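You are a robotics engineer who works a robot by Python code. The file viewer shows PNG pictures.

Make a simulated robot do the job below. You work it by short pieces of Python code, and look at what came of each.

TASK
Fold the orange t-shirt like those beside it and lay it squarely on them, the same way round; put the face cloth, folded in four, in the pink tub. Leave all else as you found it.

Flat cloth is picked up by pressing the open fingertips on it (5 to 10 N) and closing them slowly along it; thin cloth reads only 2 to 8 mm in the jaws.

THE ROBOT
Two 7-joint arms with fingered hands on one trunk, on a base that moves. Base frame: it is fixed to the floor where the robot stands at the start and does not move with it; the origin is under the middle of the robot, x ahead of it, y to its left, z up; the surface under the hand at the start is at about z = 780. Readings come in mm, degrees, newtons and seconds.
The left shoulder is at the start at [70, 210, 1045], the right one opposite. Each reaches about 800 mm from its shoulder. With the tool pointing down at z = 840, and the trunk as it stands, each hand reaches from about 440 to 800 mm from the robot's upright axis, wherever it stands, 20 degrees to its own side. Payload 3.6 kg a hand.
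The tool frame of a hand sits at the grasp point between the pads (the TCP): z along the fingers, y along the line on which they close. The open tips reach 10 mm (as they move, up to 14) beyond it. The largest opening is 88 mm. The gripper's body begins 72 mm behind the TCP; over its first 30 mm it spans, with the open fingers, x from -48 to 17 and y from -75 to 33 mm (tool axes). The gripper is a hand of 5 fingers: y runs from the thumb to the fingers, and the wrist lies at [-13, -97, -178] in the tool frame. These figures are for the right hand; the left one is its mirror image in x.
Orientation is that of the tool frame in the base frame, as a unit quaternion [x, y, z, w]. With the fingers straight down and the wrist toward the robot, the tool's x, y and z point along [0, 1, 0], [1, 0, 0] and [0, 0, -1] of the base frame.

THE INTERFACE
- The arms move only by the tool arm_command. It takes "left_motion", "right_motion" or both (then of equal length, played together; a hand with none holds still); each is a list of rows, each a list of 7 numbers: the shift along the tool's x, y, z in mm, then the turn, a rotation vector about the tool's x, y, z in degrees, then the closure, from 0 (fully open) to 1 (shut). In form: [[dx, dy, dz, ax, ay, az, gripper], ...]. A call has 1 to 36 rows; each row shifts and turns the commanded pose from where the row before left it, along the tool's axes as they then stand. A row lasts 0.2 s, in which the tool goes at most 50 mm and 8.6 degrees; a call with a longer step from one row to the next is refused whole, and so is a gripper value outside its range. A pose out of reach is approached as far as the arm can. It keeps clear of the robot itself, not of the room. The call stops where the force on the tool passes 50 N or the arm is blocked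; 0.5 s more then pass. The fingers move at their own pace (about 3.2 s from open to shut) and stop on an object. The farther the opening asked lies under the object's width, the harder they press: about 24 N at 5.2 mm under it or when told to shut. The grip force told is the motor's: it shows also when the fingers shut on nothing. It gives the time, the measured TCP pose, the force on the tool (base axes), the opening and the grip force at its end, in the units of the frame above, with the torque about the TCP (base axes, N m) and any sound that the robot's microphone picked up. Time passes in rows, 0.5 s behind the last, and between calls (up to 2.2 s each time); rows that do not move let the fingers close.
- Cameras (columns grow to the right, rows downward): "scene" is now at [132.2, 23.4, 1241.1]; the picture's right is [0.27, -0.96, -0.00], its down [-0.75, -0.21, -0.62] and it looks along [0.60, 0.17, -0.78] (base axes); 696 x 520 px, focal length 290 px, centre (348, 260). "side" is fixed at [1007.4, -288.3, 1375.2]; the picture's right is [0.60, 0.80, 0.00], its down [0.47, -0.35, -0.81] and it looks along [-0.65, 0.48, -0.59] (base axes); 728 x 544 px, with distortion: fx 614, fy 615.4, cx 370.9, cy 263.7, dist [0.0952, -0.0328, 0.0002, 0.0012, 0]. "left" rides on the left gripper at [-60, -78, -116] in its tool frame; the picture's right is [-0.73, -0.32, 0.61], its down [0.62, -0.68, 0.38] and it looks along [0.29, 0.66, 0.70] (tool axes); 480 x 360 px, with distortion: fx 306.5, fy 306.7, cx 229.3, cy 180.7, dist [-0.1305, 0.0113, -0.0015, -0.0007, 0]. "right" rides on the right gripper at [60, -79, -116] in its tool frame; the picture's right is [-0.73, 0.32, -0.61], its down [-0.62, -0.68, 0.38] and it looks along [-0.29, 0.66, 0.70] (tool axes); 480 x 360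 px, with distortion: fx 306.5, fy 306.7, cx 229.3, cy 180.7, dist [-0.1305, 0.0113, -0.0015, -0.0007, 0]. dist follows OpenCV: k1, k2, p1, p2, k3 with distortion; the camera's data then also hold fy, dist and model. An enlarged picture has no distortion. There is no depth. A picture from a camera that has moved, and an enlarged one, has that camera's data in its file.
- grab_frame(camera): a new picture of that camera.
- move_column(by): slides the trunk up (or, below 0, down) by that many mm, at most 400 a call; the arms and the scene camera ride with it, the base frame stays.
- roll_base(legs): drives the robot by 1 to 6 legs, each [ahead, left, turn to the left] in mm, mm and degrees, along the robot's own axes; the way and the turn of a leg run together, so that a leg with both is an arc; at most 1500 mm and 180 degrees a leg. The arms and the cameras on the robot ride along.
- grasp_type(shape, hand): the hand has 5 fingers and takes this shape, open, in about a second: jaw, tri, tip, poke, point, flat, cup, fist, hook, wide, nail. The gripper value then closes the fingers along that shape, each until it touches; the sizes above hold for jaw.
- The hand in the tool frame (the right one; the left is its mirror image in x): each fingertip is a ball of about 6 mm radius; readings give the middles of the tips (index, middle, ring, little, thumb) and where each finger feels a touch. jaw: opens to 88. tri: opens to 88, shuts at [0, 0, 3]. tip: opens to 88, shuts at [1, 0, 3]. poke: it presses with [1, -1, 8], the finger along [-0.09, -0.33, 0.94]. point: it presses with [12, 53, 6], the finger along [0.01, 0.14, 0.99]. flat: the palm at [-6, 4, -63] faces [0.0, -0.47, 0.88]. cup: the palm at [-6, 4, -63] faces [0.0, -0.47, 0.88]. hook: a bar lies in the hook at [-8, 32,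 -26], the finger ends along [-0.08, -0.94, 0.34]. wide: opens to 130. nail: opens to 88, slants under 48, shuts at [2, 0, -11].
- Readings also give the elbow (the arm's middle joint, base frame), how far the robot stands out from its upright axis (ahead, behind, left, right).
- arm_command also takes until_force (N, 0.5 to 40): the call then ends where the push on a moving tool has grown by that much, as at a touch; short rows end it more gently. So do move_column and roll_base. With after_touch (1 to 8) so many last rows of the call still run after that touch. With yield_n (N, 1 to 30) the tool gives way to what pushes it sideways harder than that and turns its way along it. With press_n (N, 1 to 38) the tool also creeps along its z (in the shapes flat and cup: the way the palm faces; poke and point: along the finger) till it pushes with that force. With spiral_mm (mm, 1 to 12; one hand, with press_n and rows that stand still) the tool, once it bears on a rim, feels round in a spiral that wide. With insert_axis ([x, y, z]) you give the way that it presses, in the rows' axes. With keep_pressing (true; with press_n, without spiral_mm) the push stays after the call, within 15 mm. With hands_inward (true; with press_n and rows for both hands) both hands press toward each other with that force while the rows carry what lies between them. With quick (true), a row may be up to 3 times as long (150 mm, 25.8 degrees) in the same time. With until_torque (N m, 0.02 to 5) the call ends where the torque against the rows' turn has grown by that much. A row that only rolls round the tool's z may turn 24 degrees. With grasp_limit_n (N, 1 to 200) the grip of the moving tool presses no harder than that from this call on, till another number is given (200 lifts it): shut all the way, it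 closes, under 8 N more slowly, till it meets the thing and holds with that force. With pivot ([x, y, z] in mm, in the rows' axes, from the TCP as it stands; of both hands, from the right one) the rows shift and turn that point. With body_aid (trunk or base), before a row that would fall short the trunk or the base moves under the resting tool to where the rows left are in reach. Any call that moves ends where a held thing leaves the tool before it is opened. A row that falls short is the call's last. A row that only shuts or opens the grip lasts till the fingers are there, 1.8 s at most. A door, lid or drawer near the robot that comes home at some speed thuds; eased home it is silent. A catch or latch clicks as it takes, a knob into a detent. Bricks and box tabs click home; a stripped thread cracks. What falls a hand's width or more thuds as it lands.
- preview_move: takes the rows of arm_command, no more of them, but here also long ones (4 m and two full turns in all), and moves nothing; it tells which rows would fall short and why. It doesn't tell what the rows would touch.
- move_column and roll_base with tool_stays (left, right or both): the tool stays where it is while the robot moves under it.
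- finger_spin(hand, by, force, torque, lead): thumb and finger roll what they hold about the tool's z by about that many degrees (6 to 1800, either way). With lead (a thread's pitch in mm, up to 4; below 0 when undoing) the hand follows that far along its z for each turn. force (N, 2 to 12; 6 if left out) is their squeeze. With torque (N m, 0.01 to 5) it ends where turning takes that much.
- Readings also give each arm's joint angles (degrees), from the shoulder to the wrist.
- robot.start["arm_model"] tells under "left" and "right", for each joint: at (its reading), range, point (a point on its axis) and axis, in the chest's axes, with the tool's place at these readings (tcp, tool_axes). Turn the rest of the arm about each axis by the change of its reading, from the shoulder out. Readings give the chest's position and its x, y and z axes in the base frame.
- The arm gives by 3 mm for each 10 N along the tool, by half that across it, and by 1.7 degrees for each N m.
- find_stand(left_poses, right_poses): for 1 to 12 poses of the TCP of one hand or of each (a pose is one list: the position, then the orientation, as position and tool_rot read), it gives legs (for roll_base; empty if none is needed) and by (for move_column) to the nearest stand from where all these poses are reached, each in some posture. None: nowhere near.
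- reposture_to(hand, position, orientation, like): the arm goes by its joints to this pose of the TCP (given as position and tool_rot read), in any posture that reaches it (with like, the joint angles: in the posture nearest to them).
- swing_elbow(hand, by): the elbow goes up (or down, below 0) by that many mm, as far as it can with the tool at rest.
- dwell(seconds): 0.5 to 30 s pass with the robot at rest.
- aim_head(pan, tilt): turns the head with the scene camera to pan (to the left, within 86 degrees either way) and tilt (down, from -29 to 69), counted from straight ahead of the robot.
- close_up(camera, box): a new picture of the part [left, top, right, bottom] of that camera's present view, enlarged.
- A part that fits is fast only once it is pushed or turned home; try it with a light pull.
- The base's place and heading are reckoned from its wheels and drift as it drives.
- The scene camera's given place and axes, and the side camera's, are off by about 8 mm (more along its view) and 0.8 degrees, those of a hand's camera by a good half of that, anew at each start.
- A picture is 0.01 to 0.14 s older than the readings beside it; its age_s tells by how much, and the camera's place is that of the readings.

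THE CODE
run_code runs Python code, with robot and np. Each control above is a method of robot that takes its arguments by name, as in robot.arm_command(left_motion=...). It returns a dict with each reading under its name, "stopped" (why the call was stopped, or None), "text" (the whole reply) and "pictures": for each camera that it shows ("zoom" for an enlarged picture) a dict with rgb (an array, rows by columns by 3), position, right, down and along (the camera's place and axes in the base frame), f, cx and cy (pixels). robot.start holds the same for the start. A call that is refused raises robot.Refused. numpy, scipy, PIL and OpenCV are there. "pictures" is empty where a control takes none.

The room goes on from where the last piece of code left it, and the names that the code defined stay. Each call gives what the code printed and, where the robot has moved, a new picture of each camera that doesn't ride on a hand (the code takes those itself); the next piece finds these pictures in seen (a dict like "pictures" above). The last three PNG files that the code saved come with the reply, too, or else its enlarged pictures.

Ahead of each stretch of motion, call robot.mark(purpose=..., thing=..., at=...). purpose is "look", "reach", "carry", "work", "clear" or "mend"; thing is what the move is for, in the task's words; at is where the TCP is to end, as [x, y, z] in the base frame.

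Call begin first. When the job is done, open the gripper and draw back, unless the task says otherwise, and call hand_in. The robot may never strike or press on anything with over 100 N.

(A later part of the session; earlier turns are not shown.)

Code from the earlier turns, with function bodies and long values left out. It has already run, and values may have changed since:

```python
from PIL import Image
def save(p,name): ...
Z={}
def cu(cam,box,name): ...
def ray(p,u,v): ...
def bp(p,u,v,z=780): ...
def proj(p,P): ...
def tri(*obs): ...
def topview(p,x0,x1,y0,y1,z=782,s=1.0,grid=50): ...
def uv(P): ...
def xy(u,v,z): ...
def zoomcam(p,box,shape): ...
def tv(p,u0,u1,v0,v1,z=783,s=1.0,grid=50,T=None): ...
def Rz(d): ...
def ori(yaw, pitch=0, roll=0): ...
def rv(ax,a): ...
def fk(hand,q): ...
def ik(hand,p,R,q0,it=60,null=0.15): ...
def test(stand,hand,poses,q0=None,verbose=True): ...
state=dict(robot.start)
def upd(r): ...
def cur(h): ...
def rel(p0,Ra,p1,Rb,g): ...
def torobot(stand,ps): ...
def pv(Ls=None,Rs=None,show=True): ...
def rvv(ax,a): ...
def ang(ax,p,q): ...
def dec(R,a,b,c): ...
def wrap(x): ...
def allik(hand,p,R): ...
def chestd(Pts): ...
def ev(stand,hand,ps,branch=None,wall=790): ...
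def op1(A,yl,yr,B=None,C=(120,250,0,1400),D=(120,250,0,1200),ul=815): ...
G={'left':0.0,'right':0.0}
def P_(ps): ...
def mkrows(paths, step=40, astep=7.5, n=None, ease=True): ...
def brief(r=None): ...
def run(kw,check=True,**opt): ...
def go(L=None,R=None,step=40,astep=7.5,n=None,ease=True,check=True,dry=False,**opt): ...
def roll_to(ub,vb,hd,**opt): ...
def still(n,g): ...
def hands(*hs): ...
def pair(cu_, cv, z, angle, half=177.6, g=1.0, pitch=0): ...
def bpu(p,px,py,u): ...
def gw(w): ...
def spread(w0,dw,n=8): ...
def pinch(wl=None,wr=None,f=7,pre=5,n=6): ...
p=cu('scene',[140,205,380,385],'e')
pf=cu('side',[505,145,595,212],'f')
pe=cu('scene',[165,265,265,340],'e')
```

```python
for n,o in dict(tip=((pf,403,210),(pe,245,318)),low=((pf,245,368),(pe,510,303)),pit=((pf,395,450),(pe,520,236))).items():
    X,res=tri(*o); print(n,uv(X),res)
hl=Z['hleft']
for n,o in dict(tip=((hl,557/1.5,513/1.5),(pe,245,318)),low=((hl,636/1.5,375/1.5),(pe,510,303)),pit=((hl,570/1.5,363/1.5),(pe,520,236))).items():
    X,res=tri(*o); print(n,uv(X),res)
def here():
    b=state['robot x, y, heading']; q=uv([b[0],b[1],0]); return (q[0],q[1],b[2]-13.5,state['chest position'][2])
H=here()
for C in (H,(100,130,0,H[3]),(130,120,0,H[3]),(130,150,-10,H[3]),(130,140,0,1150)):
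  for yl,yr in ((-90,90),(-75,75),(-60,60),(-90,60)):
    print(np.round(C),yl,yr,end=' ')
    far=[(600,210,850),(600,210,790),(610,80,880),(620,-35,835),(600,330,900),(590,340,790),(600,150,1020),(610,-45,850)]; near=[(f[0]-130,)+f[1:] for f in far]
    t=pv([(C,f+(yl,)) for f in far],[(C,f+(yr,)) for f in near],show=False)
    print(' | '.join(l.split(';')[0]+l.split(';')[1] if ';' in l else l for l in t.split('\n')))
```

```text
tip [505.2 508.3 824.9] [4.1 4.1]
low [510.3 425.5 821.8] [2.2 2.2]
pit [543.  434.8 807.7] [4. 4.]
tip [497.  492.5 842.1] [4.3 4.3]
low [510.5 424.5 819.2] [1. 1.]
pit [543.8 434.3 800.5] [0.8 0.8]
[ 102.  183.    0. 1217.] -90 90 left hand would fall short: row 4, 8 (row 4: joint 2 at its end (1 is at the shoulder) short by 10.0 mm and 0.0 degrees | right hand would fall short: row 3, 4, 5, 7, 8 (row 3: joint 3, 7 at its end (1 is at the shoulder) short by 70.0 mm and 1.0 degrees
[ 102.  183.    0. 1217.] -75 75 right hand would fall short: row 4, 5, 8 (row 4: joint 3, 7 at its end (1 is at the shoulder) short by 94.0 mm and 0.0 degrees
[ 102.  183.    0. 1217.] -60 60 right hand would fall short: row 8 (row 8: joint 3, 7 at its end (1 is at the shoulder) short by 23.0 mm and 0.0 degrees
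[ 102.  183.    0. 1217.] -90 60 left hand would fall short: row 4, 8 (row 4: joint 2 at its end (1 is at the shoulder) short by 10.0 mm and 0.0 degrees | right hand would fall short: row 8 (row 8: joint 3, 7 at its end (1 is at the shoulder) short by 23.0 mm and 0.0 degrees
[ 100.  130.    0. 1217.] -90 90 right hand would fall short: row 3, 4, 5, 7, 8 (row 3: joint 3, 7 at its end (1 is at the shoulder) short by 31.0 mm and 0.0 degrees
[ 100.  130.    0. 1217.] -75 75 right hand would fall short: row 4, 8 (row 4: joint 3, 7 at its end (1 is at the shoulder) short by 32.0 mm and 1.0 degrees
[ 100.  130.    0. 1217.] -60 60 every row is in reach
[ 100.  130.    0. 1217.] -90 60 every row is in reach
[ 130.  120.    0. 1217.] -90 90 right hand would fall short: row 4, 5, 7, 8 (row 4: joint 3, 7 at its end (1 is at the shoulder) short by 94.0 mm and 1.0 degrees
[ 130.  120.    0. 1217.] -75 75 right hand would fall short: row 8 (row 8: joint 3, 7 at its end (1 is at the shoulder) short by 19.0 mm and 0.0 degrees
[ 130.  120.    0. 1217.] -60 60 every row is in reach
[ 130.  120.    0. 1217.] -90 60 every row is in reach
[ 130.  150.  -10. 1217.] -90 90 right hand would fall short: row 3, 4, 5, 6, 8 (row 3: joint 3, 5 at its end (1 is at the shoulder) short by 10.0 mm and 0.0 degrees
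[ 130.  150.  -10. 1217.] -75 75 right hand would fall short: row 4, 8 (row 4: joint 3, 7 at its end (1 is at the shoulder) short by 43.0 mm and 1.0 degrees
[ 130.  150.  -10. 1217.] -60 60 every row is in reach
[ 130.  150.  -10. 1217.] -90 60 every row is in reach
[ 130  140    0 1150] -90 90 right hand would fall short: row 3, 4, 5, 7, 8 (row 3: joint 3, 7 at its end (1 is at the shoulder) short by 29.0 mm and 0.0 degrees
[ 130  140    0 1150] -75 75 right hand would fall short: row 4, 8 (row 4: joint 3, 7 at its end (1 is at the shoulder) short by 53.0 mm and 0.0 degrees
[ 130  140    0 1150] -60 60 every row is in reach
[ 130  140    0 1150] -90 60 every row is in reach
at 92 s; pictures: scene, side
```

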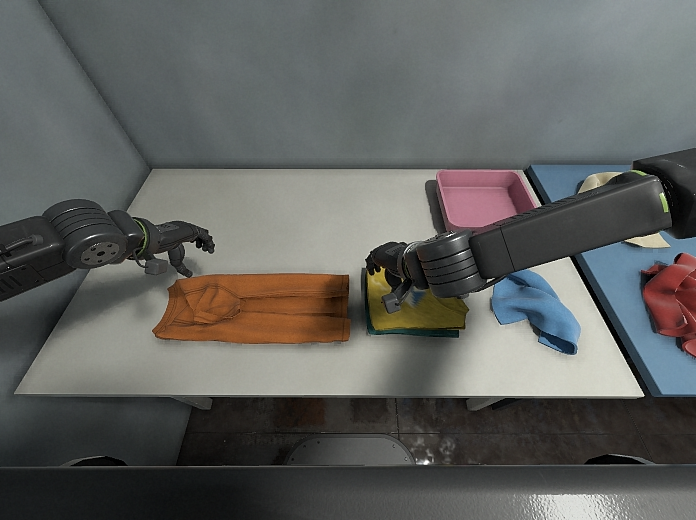

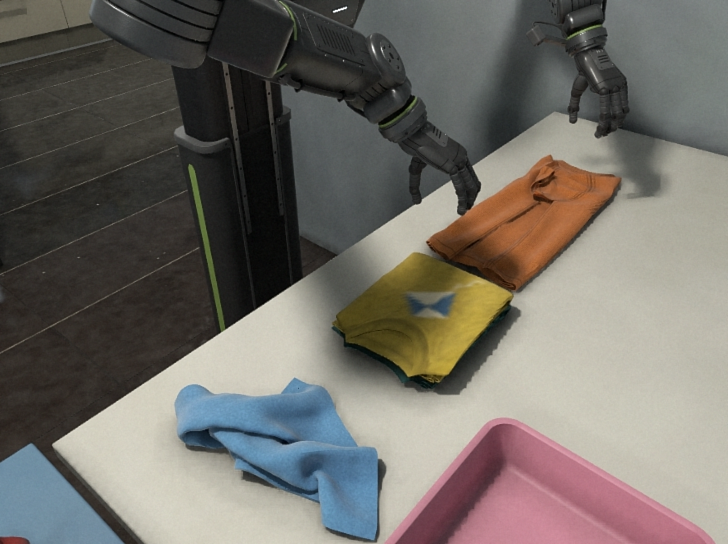

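```python
robot.mark(purpose='work',thing='orange t-shirt',at=[float(x) for x in xy(455,480,810)])
r=go(L=[(560,478,850,-3,0,0.95),(550,478,812,0,0,0.95),(520,478,806,0,0,0.95),(480,480,806,0,0,0.95),(452,482,808,0,0,0.95),(446,478,850,-5,0,0.9),(560,370,920,-45,0,gw(46))],step=20)
cu('side',[420,100,710,317],'f')
p=cu('scene',[140,205,380,385],'e'); Image.fromarray(tv(p,380,750,120,680,z=786,s=1.6,grid=50)).save('g.png')
H=here()
def short(t): return ' | '.join(l.split(';')[0]+l.split(';')[1] if ';' in l else l for l in t.split('\n'))
for C in (H,(110,130,0,H[3])):
  for yl,yr in ((-75,60),(-75,70),(-90,75)):
    print(np.round(C),yl,yr,end=' ')
    far=[(588,216,850,yl),(588,216,790,yl),(603,65,930,yl),(612,-4,834,yl),(612,-50,834,yl),(600,320,900,yl),(580,325,790,yl),(595,150,1010,yl,-10),(612,5,860,yl,-25),(612,-60,860,yl,0)]
    near=[(f[0]-110,f[1]-4,f[2],yr)+tuple(-x for x in f[4:]) for f in far]
    print(short(pv([(C,f) for f in far],[(C,f) for f in near],show=False)))
```

```text
left uvz [561.  370.1 919.8] yaw -44.8 tilt 0.3 F [0.  0.3 0.3] w 44.9 gf 0.2 q [ 55.  65. -72. 119.  64. -48.  10.] elb [ 299.  659. 1136.]
right uvz [509.6 120.  929.7] yaw 30.2 tilt 0.1 F [ 0.1 -0.1  0. ] w 49.1 gf 0.1 q [  99.   38. -124.  132. -147.   55.  -93.] elb [ 425. -201. 1242.]
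base [101.9 182.5] hd 0.1 chest z 1216.6 t 97.5 stopped None
  > left joints allow a turn about the tool's z of: [140.0, -50.0]
[ 102.  183.    0. 1217.] -75 60 left hand would fall short: row 9, 10 (row 9: the arm would meet the robot's body short by 14.0 mm and 1.0 degrees | right hand would fall short: row 5, 10 (row 5: joint 3, 7 at its end (1 is at the shoulder) short by 21.0 mm and 0.0 degrees
[ 102.  183.    0. 1217.] -75 70 left hand would fall short: row 9, 10 (row 9: the arm would meet the robot's body short by 14.0 mm and 1.0 degrees | right hand would fall short: row 4, 5, 6, 10 (row 4: joint 3, 7 at its end (1 is at the shoulder) short by 80.0 mm and 1.0 degrees
[ 102.  183.    0. 1217.] -90 75 left hand would fall short: row 5, 9, 10 (row 5: the arm would meet the robot's body short by 19.0 mm and 0.0 degrees | right hand would fall short: row 3, 4, 5, 6, 9, 10 (row 3: joint 3, 7 at its end (1 is at the shoulder) short by 20.0 mm and 0.0 degrees
[ 110.  130.    0. 1217.] -75 60 every row is in reach
[ 110.  130.    0. 1217.] -75 70 right hand would fall short: row 5, 10 (row 5: joint 3, 7 at its end (1 is at the shoulder) short by 17.0 mm and 0.0 degrees
[ 110.  130.    0. 1217.] -90 75 right hand would fall short: row 5, 10 (row 5: joint 3, 7 at its end (1 is at the shoulder) short by 47.0 mm and 0.0 degrees
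at 97 s; pictures: scene, side, f.png, e.png, g.png
```

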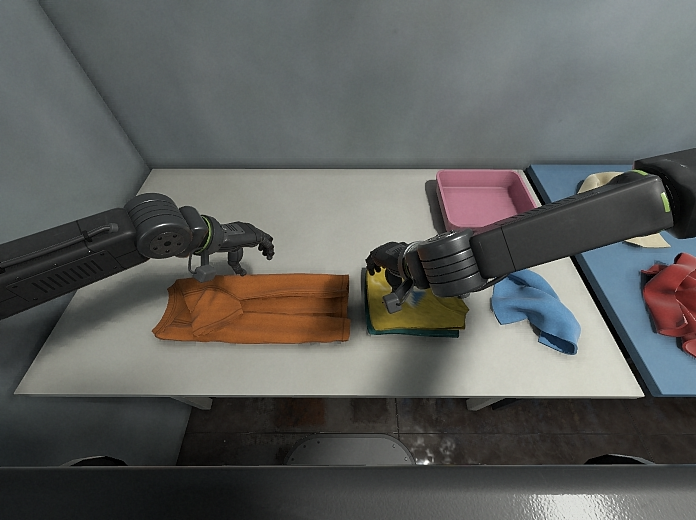

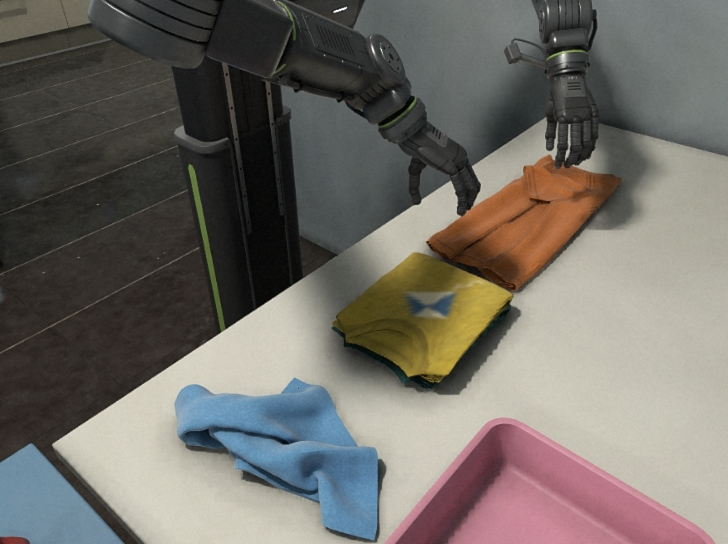

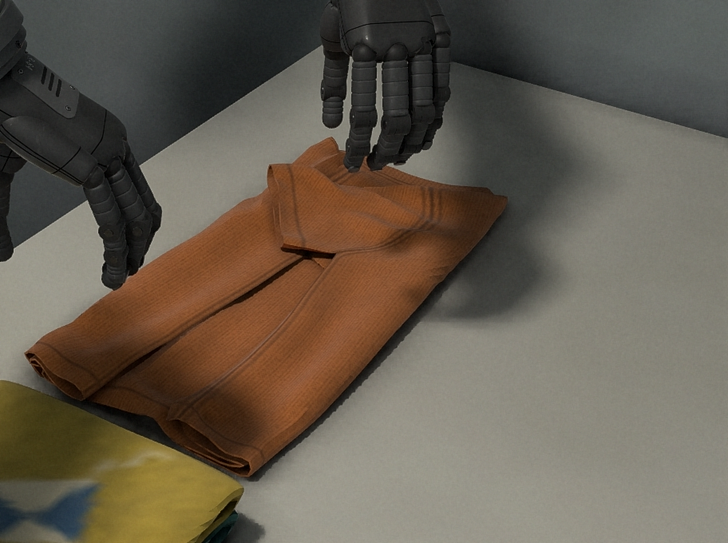

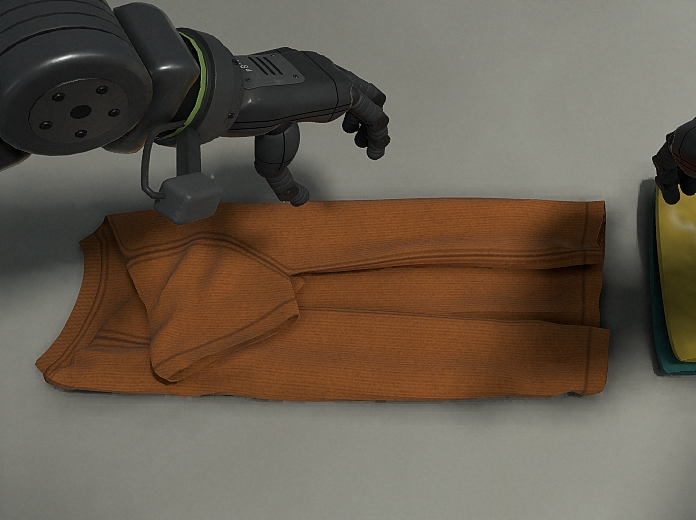

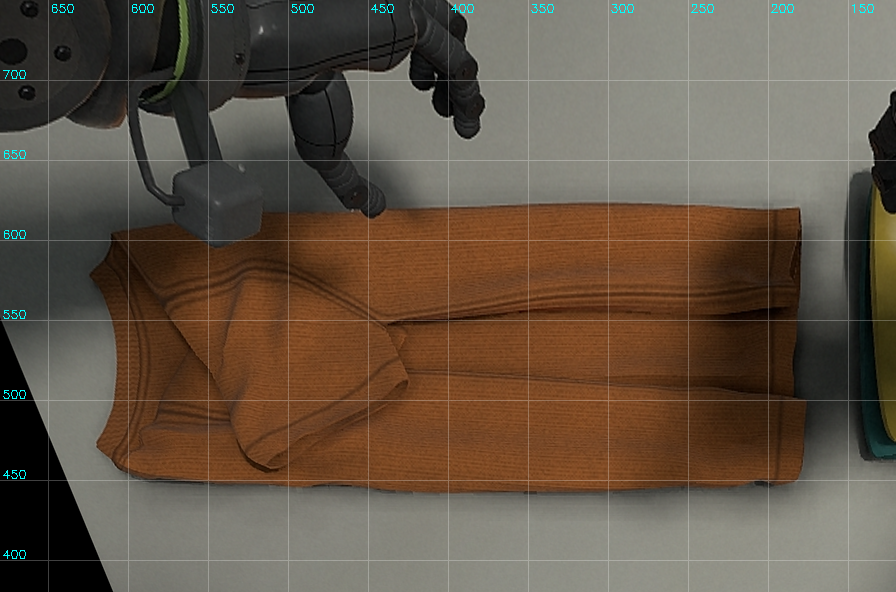

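```python
robot.mark(purpose='reach',thing='orange t-shirt',at=[float(x) for x in xy(588,216,794)])
r=roll_to(110,125,0)
r=go(L=[(588,222,880,-72,0,gw(46)),(588,216,825,-75,0,gw(46))],R=[(484,190,885,55,0,gw(46)),(478,212,825,60,0,gw(46))],step=30)
hands()
Image.fromarray(np.hstack([tv(Z['hleft'],420,660,100,340,z=788,s=2.5,grid=20),tv(Z['hright'],420,660,100,340,z=788,s=2.5,grid=20)])).save('t.png')
cu('side',[390,170,570,305],'f')
```

```text
left uvz [569.7 311.9 919.7] yaw -44.7 tilt 0.5 F [0.4 0.6 0.3] w 44.9 gf 0.0 q [ 55.  65. -72. 119.  64. -48.  10.] elb [ 308.  600. 1136.]
right uvz [518.4  61.9 930.1] yaw 30.2 tilt 0.1 F [ 0.1 -0.3 -0.1] w 49.1 gf 0.0 q [  99.   38. -124.  132. -147.   55.  -93.] elb [ 433. -259. 1242.]
base [111.4 124.3] hd 0.1 chest z 1216.6 t 99.2 stopped None
left uvz [588.2 215.4 825. ] yaw -75.0 tilt 0.2 F [0.5 0.1 0.6] w 44.9 gf 0.0 q [ 53.  42. -78.  94.  81. -46. -32.] elb [ 377.  518. 1074.]
right uvz [477.4 211.4 824.7] yaw 59.9 tilt 0.2 F [ 0.3 -0.1  0.2] w 45.8 gf 0.1 q [  79.   13. -120.  109. -152.   42. -112.] elb [ 474. -133. 1143.]
base [111.4 124.3] hd 0.1 chest z 1217.5 t 101.6 stopped None
  > left joints allow a turn about the tool's z of: [100.0, -60.0]
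  > right joints allow a turn about the tool's z of: [100.0, -40.0]
at 102 s; pictures: scene, side, hands.png, t.png, f.png
```

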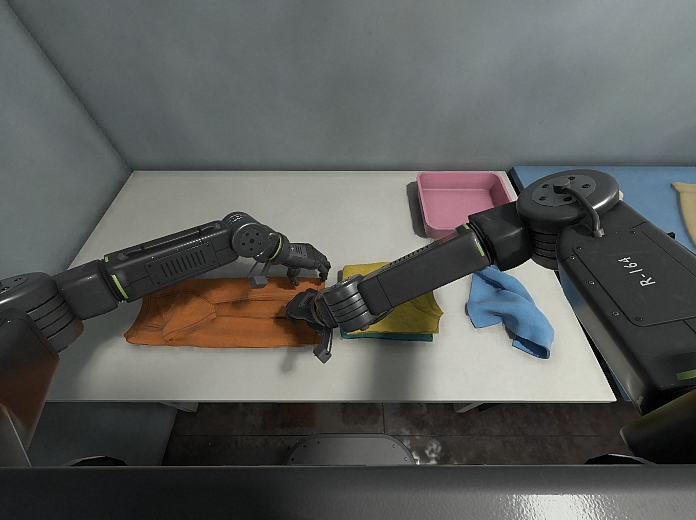

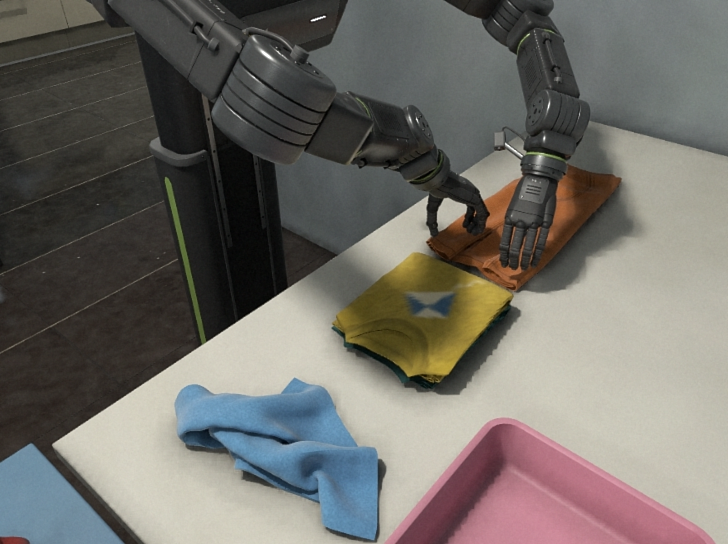

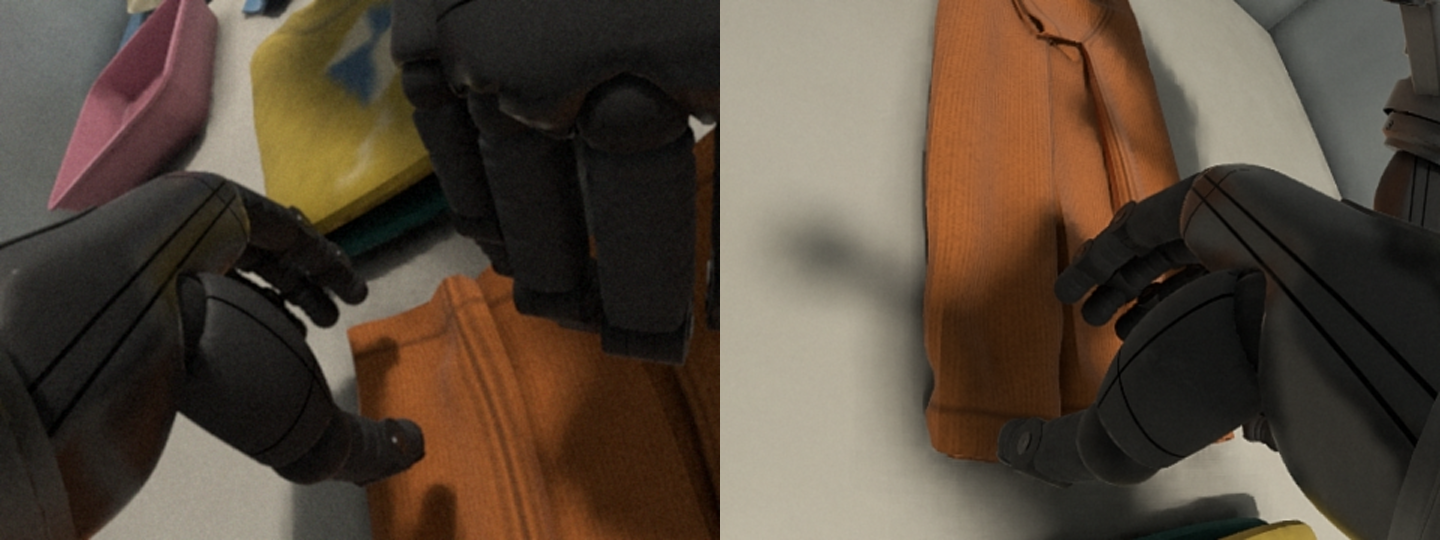

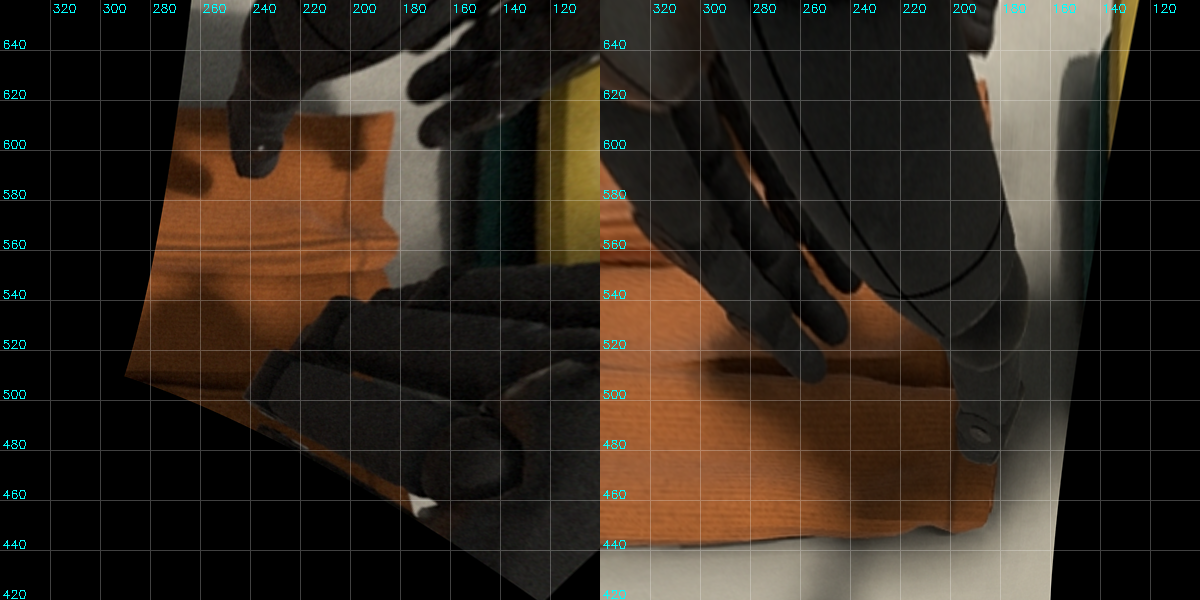

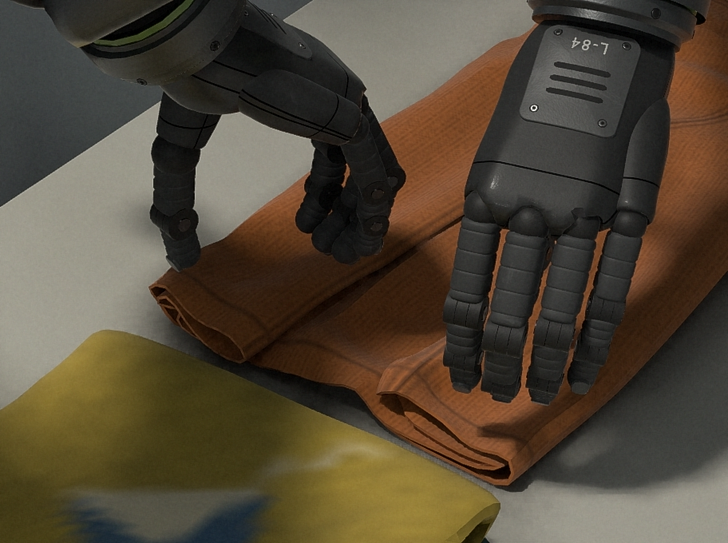

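```python
robot.mark(purpose='work',thing='orange t-shirt',at=[float(x) for x in xy(585,225,792)])
r=go(L=[(585,225,796,-75,0,gw(50))],R=[(479,222,796,60,0,gw(50))],step=10)
pinch(50,50,f=8,n=8)
hands()
cu('side',[390,170,570,305],'f')
```

```text
left uvz [584.7 225.1 795.7] yaw -75.0 tilt 0.1 F [ 0.4 -0.1  0.9] w 48.8 gf 0.0 q [ 50.  42. -78.  91.  82. -43. -37.] elb [ 371.  518. 1063.]
right uvz [479.7 222.2 796.8] yaw 59.9 tilt 0.3 F [ 0.  -0.6  0.5] w 49.4 gf 0.0 q [  71.   13. -117.  103. -153.   42. -117.] elb [ 463. -131. 1106.]
base [111.4 124.3] hd 0.1 chest z 1216.4 t 103.1 stopped None
  > left joints allow a turn about the tool's z of: [110.0, -60.0]
  > right joints allow a turn about the tool's z of: [90.0, -40.0]
touch [('left', 793.0, [0.0, -0.1, 6.6], 49.1), ('right', 793.1, [0.5, -1.2, 8.3], 49.9)]
left uvz [584.7 224.2 792.6] yaw -75.0 tilt 0.4 F [-0.8 -0.9  9.4] w 9.6 gf 23.8 q [ 50.  42. -78.  90.  82. -43. -38.] elb [ 371.  516. 1060.]
right uvz [478.3 223.2 792.3] yaw 60.1 tilt 0.7 F [-1.2  1.6  8.1] w 12.0 gf 23.8 q [  70.   13. -117.  102. -154.   41. -117.] elb [ 462. -129. 1102.]
base [111.3 124.4] hd 0.1 chest z 1216.4 t 109.5 stopped None
  > left_mean force: [0.53, -0.45, 8.14]
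  > right_mean force: [0.02, 0.29, 8.17]
  > left joints allow a turn about the tool's z of: [110.0, -60.0]
  > right joints allow a turn about the tool's z of: [90.0, -40.0]
at 110 s; pictures: scene, side, hands.png, f.png
```

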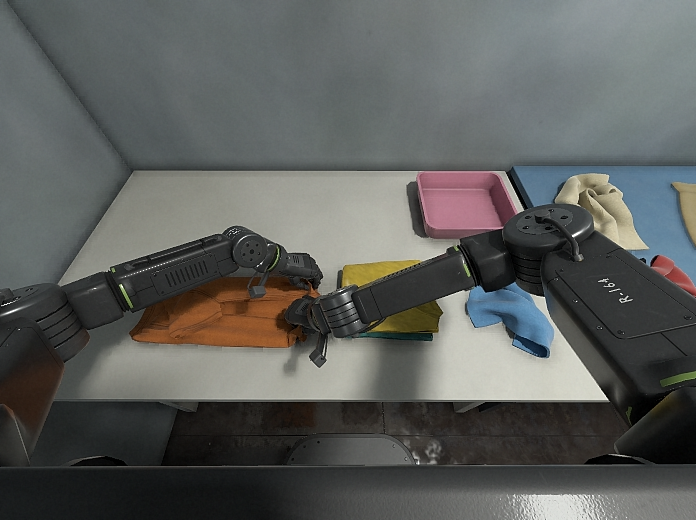

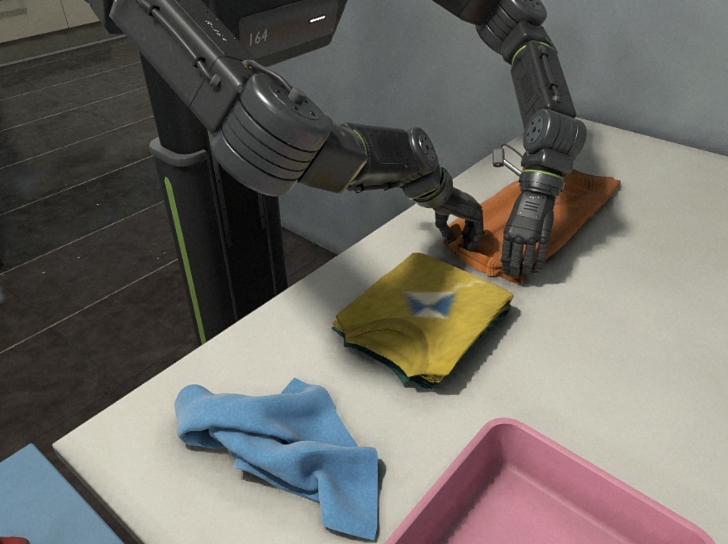

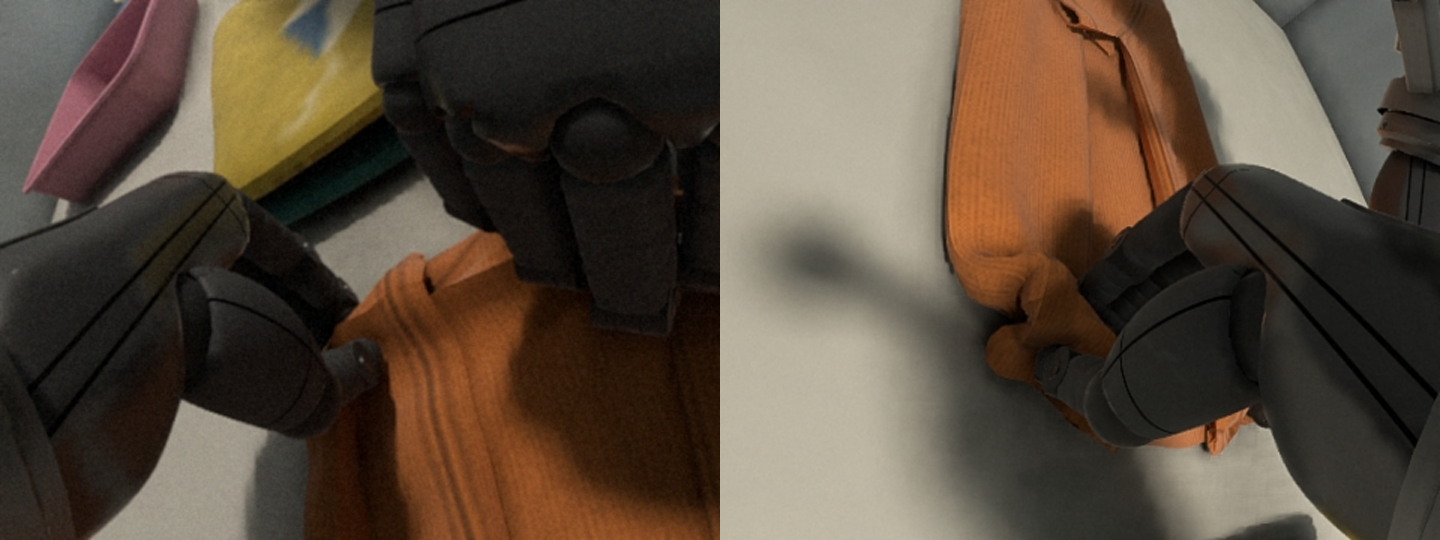

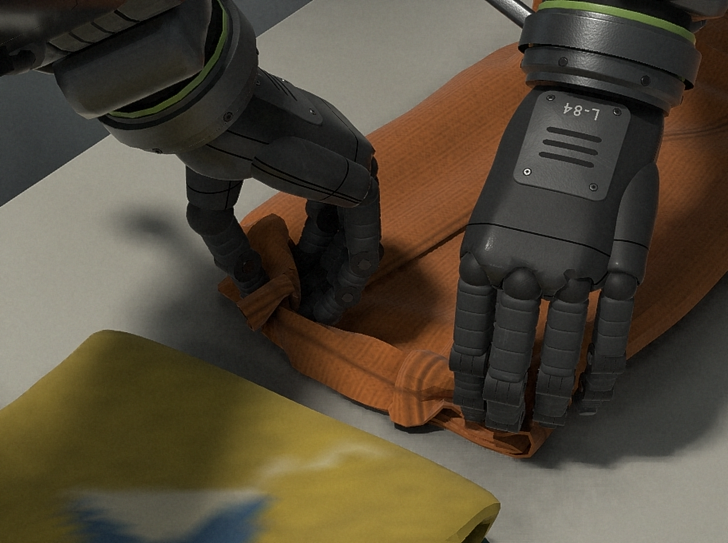

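```python
robot.mark(purpose='carry',thing='orange t-shirt',at=[float(x) for x in xy(607,-8,835)])
arc=[(2,212,825),(7,185,875),(15,125,922),(22,62,932)]
r=go(L=[(585+d,v+2,z,-75,0,1) for d,v,z in arc],R=[(478+d,v-1,z,60,0,1) for d,v,z in arc],step=20)
hands()
cu('side',[330,130,630,355],'f')
p=cu('scene',[170,220,450,400],'e')
```

```text
left uvz [607.8  64.5 927.2] yaw -75.0 tilt 0.3 F [-0.5  0.1  0.1] w 9.1 gf 24.2 q [ 65.  21. -77.  91.  74. -57. -10.] elb [ 450.  418. 1099.]
right uvz [501.   60.8 929.6] yaw 60.1 tilt 0.4 F [ 0.2  0.1 -0.8] w 6.2 gf 24.5 q [  99.   45. -124.  130. -131.   34. -135.] elb [ 414. -285. 1239.]
base [111.4 124.3] hd 0.1 chest z 1216.5 t 114.0 stopped None
  > left joints allow a turn about the tool's z of: [70.0, -60.0]
  > right joints allow a turn about the tool's z of: [140.0, -20.0]
at 114 s; pictures: scene, side, hands.png, f.png, e.png
```

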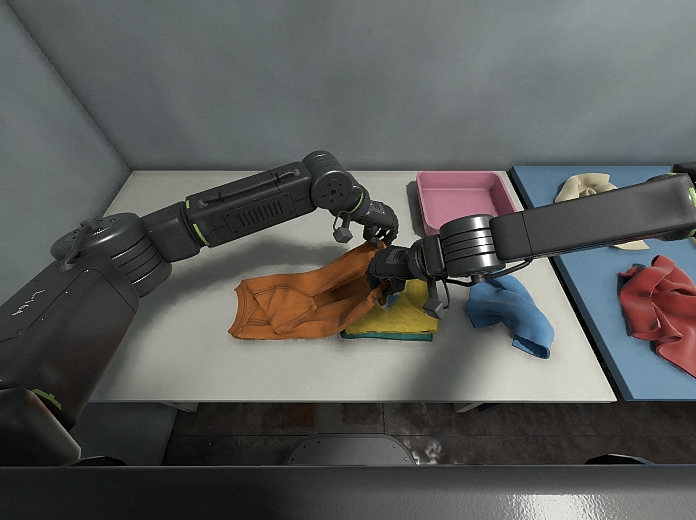

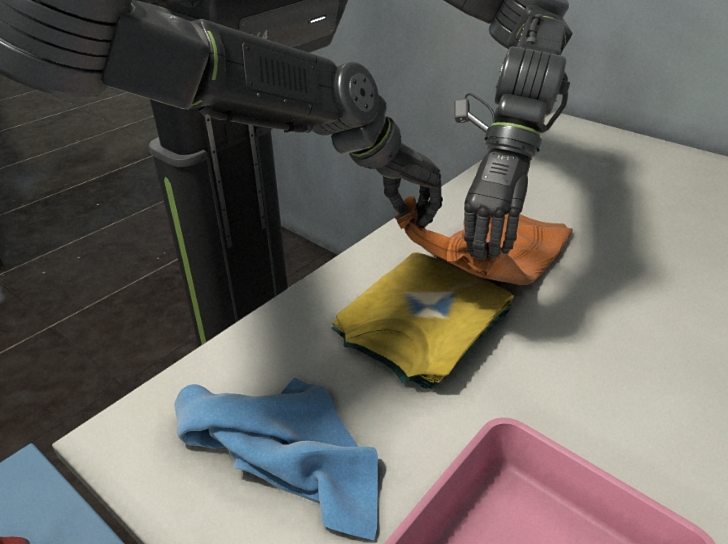

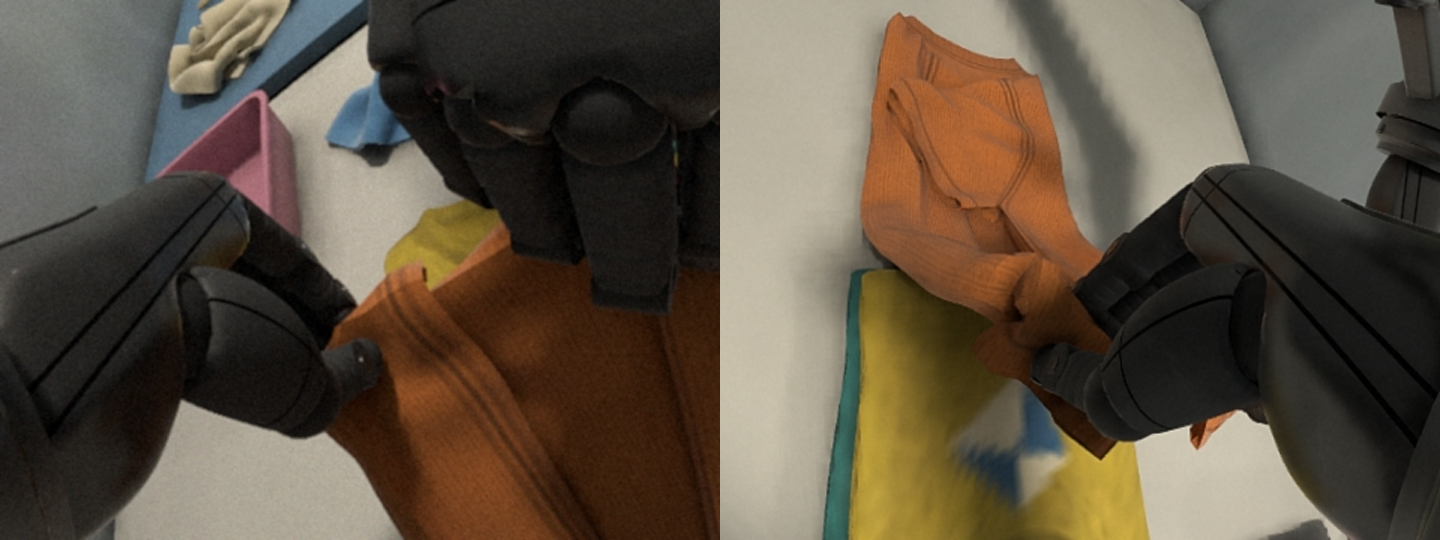

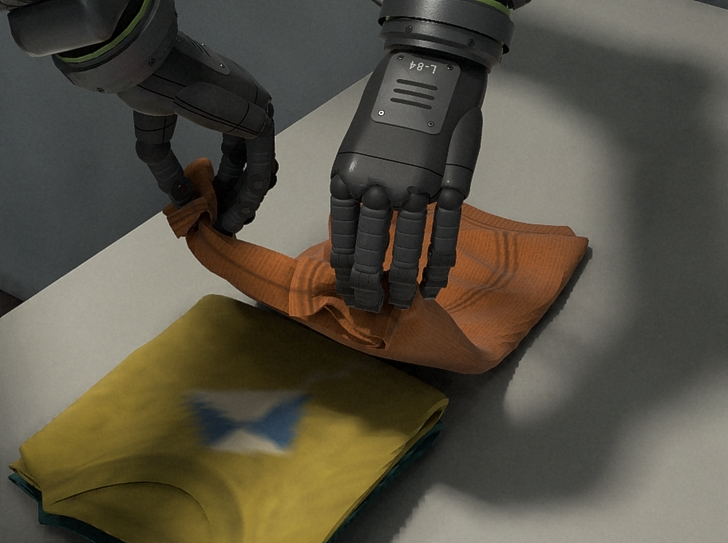

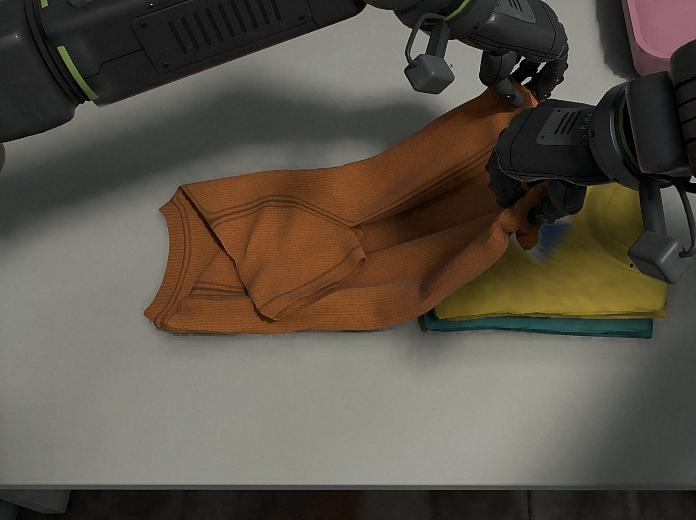

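```python
robot.mark(purpose='carry',thing='orange t-shirt',at=[float(x) for x in xy(611,-7,836)])
r=go(L=[(609,30,905,-75,0,1),(610,6,868,-75,0,1),(611,-7,836,-75,0,1)],R=[(499,27,905,60,0,1),(498,2,868,60,0,1),(497,-12,836,60,0,1)],step=16)
hands()
cu('side',[310,180,590,390],'f')
p=cu('scene',[200,220,480,400],'e')
```

```text
left uvz [610.1  -6.8 836.9] yaw -75.0 tilt 0.3 F [-0.7  0.2  2.9] w 9.1 gf 24.7 q [ 59.   6. -82.  70.  69. -48. -16.] elb [ 445.  336. 1062.]
right uvz [496.8 -11.1 836.9] yaw 59.8 tilt 0.3 F [1.3 1.2 2.3] w 6.2 gf 24.5 q [  85.   55. -127.  122. -142.   23. -144.] elb [ 371. -326. 1182.]
base [111.4 124.3] hd 0.1 chest z 1216.8 t 116.3 stopped None
  > left joints allow a turn about the tool's z of: [50.0, -90.0]
  > right joints allow a turn about the tool's z of: [30.0, -10.0]
at 116 s; pictures: scene, side, hands.png, f.png, e.png
```

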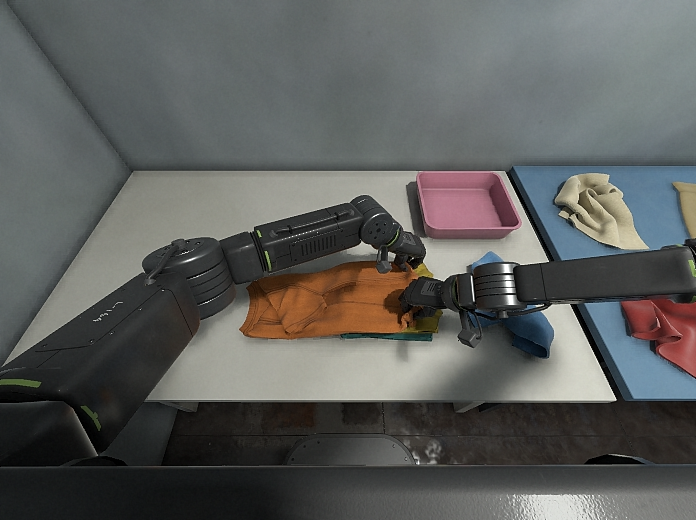

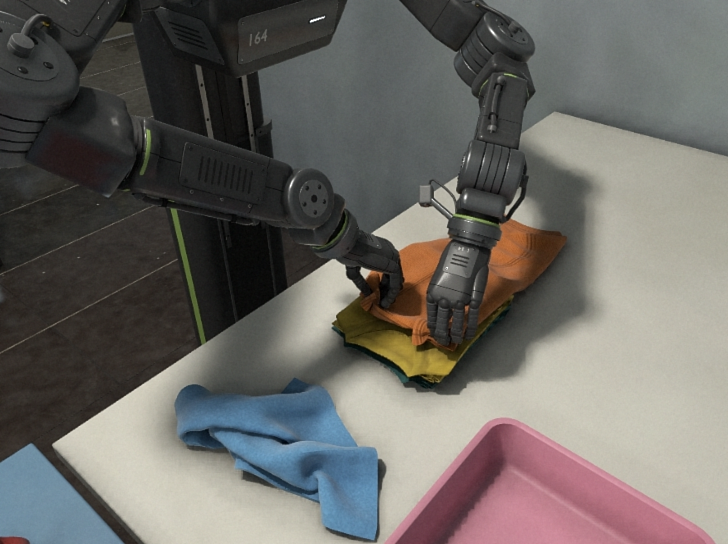

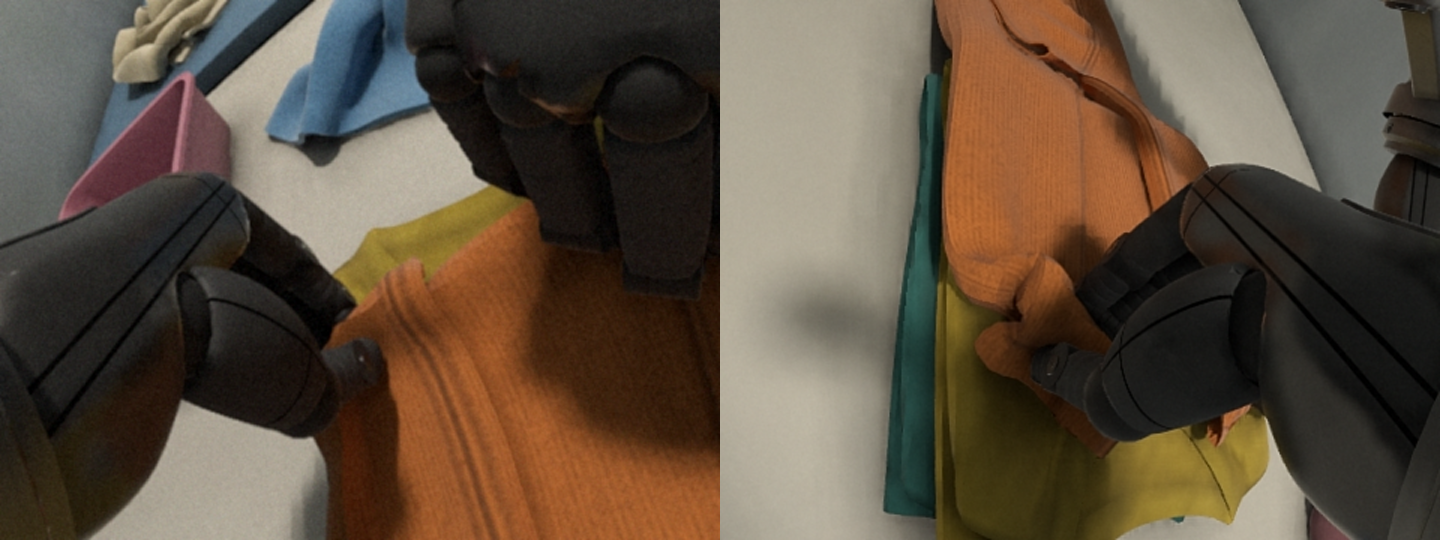

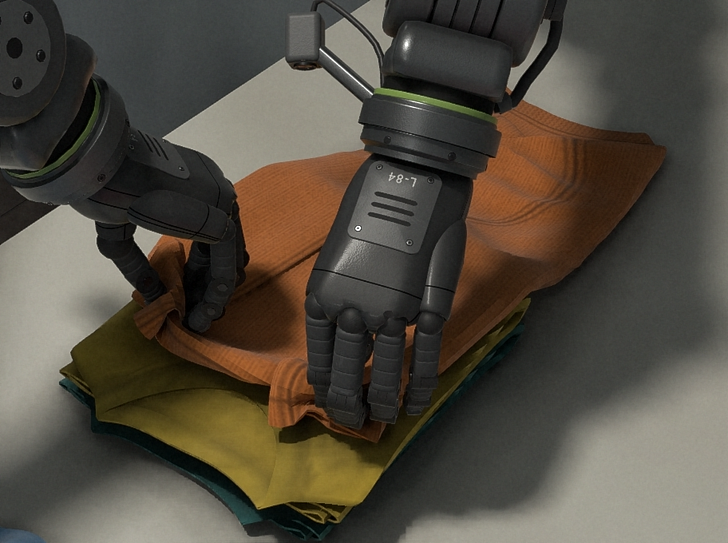

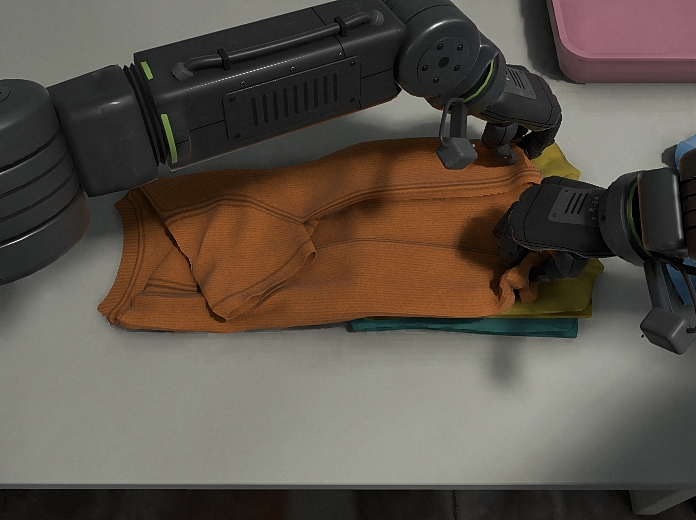

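```python
robot.mark(purpose='clear',thing='orange t-shirt',at=[float(x) for x in xy(616,-27,837)])
n=7
L=[[0,20/n,0,0,0,0,gw(9+41*(i+1)/n)] for i in range(n)]; R=[[0,-21/n,0,0,0,0,gw(6+44*(i+1)/n)] for i in range(n)]
print(robot.preview_move(left_motion=L,right_motion=R)['text'].split('\n')[0])
r=upd(robot.arm_command(left_motion=L,right_motion=R,press_n=3)); brief(r); G['left']=G['right']=gw(50)
hands()
cu('side',[310,220,540,392],'f')
```

```text
every row is in reach
left uvz [615.9 -26.8 835.9] yaw -75.0 tilt 0.3 F [0.1 0.1 0.7] w 52.6 gf 0.1 q [ 59.   2. -81.  65.  70. -48. -17.] elb [ 444.  314. 1064.]
right uvz [485.8 -30.1 836.4] yaw 59.7 tilt 0.2 F [0.1 0.2 0.3] w 51.4 gf 0.1 q [  86.   59. -129.  123. -142.   22. -147.] elb [ 355. -339. 1186.]
base [111.4 124.3] hd 0.1 chest z 1216.6 t 118.4 stopped None
  > left joints allow a turn about the tool's z of: [40.0, -100.0]
  > right joints allow a turn about the tool's z of: [30.0, -10.0]
at 119 s; pictures: scene, side, hands.png, f.png
```

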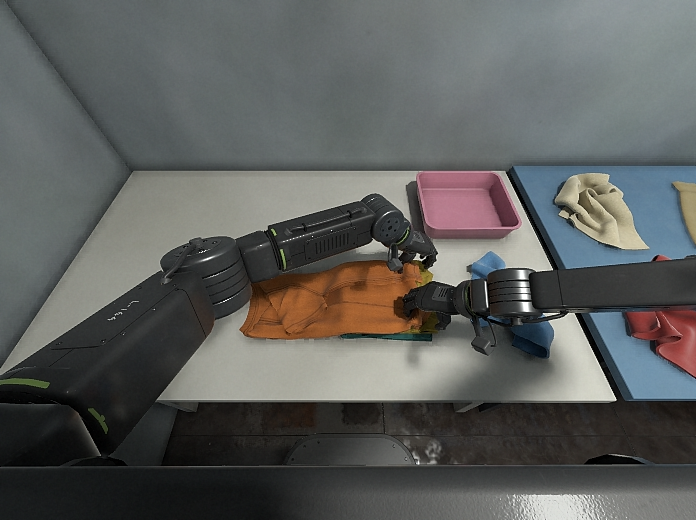

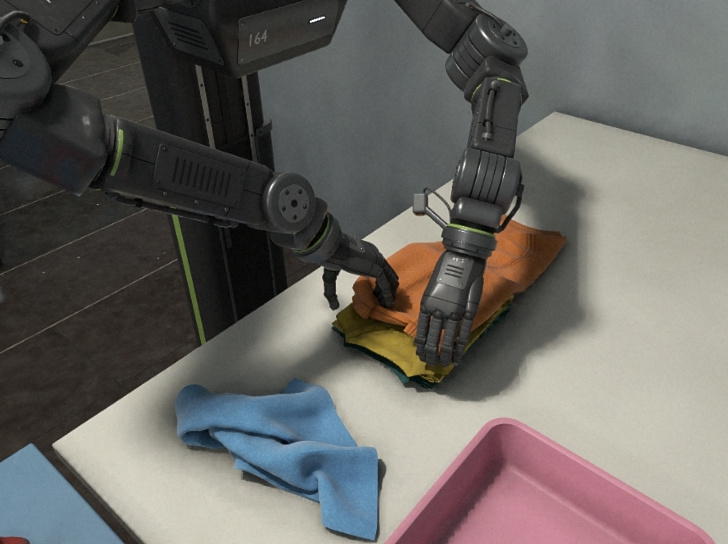

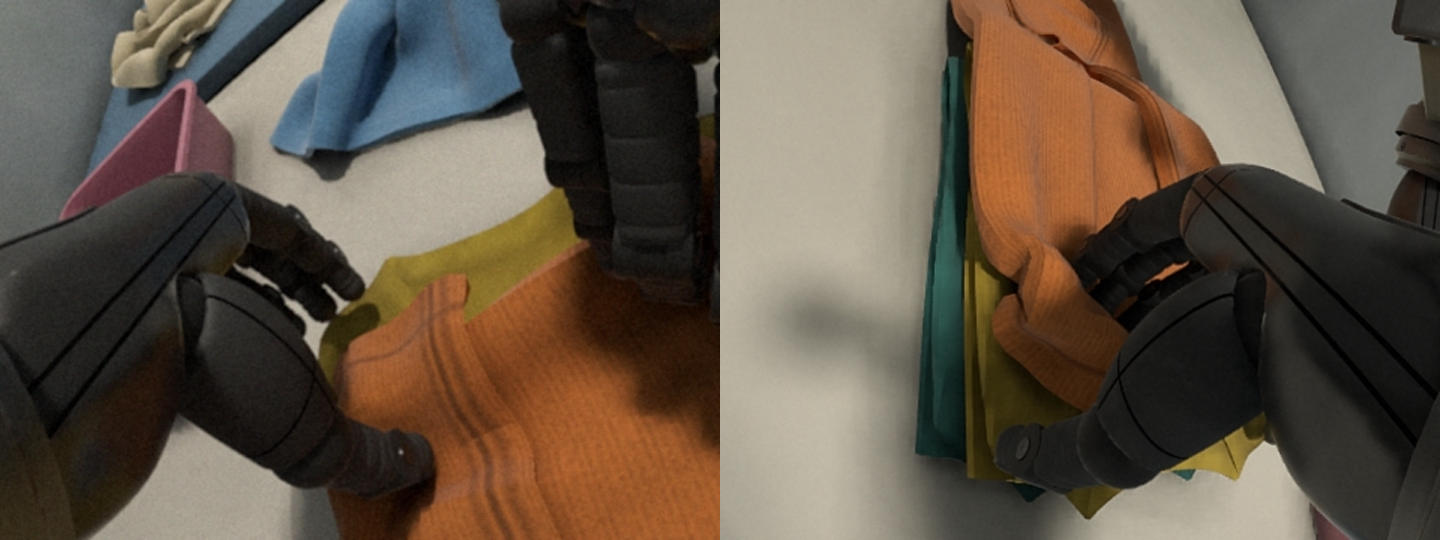

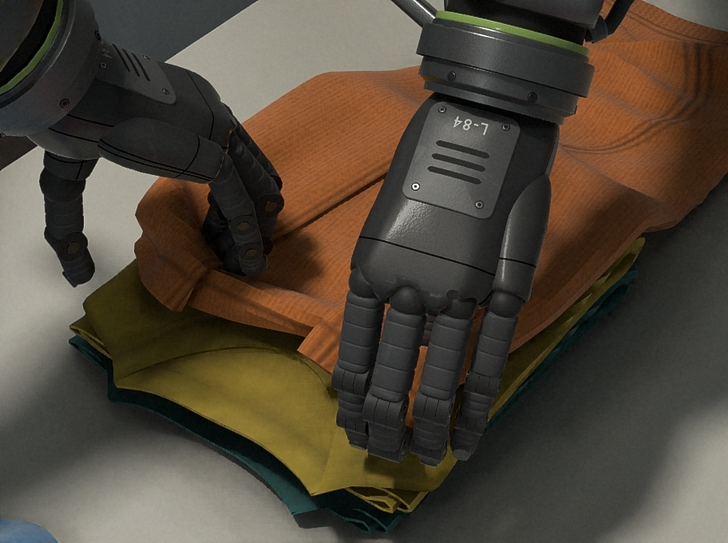

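```python
robot.mark(purpose='clear',thing='orange t-shirt',at=[float(x) for x in xy(615,10,890)])
r=go(L=[(616,-25,865,-75,0,gw(50)),(616,10,895,-75,0,gw(50))],R=[(486,-26,865,60,0,gw(50)),(488,5,895,60,0,gw(50))],step=25)
hands()
pf=cu('side',[320,250,490,392],'f')
p=cu('scene',[200,220,480,400],'e')
```

```text
left uvz [615.9  10.  894.7] yaw -75.0 tilt 0.3 F [-0.2 -0.1 -0.2] w 49.1 gf 0.1 q [ 63.  11. -78.  79.  70. -54. -12.] elb [ 455.  362. 1084.]
right uvz [488.2   5.5 894.1] yaw 60.2 tilt 0.4 F [ 0.2 -0.4 -0.3] w 50.1 gf 0.1 q [  94.   56. -127.  130. -134.   30. -145.] elb [ 372. -329. 1214.]
base [111.4 124.3] hd 0.1 chest z 1216.6 t 120.2 stopped None
  > left joints allow a turn about the tool's z of: [50.0, -120.0]
  > right joints allow a turn about the tool's z of: [60.0, -10.0]
at 120 s; pictures: scene, side, hands.png, f.png, e.png
```

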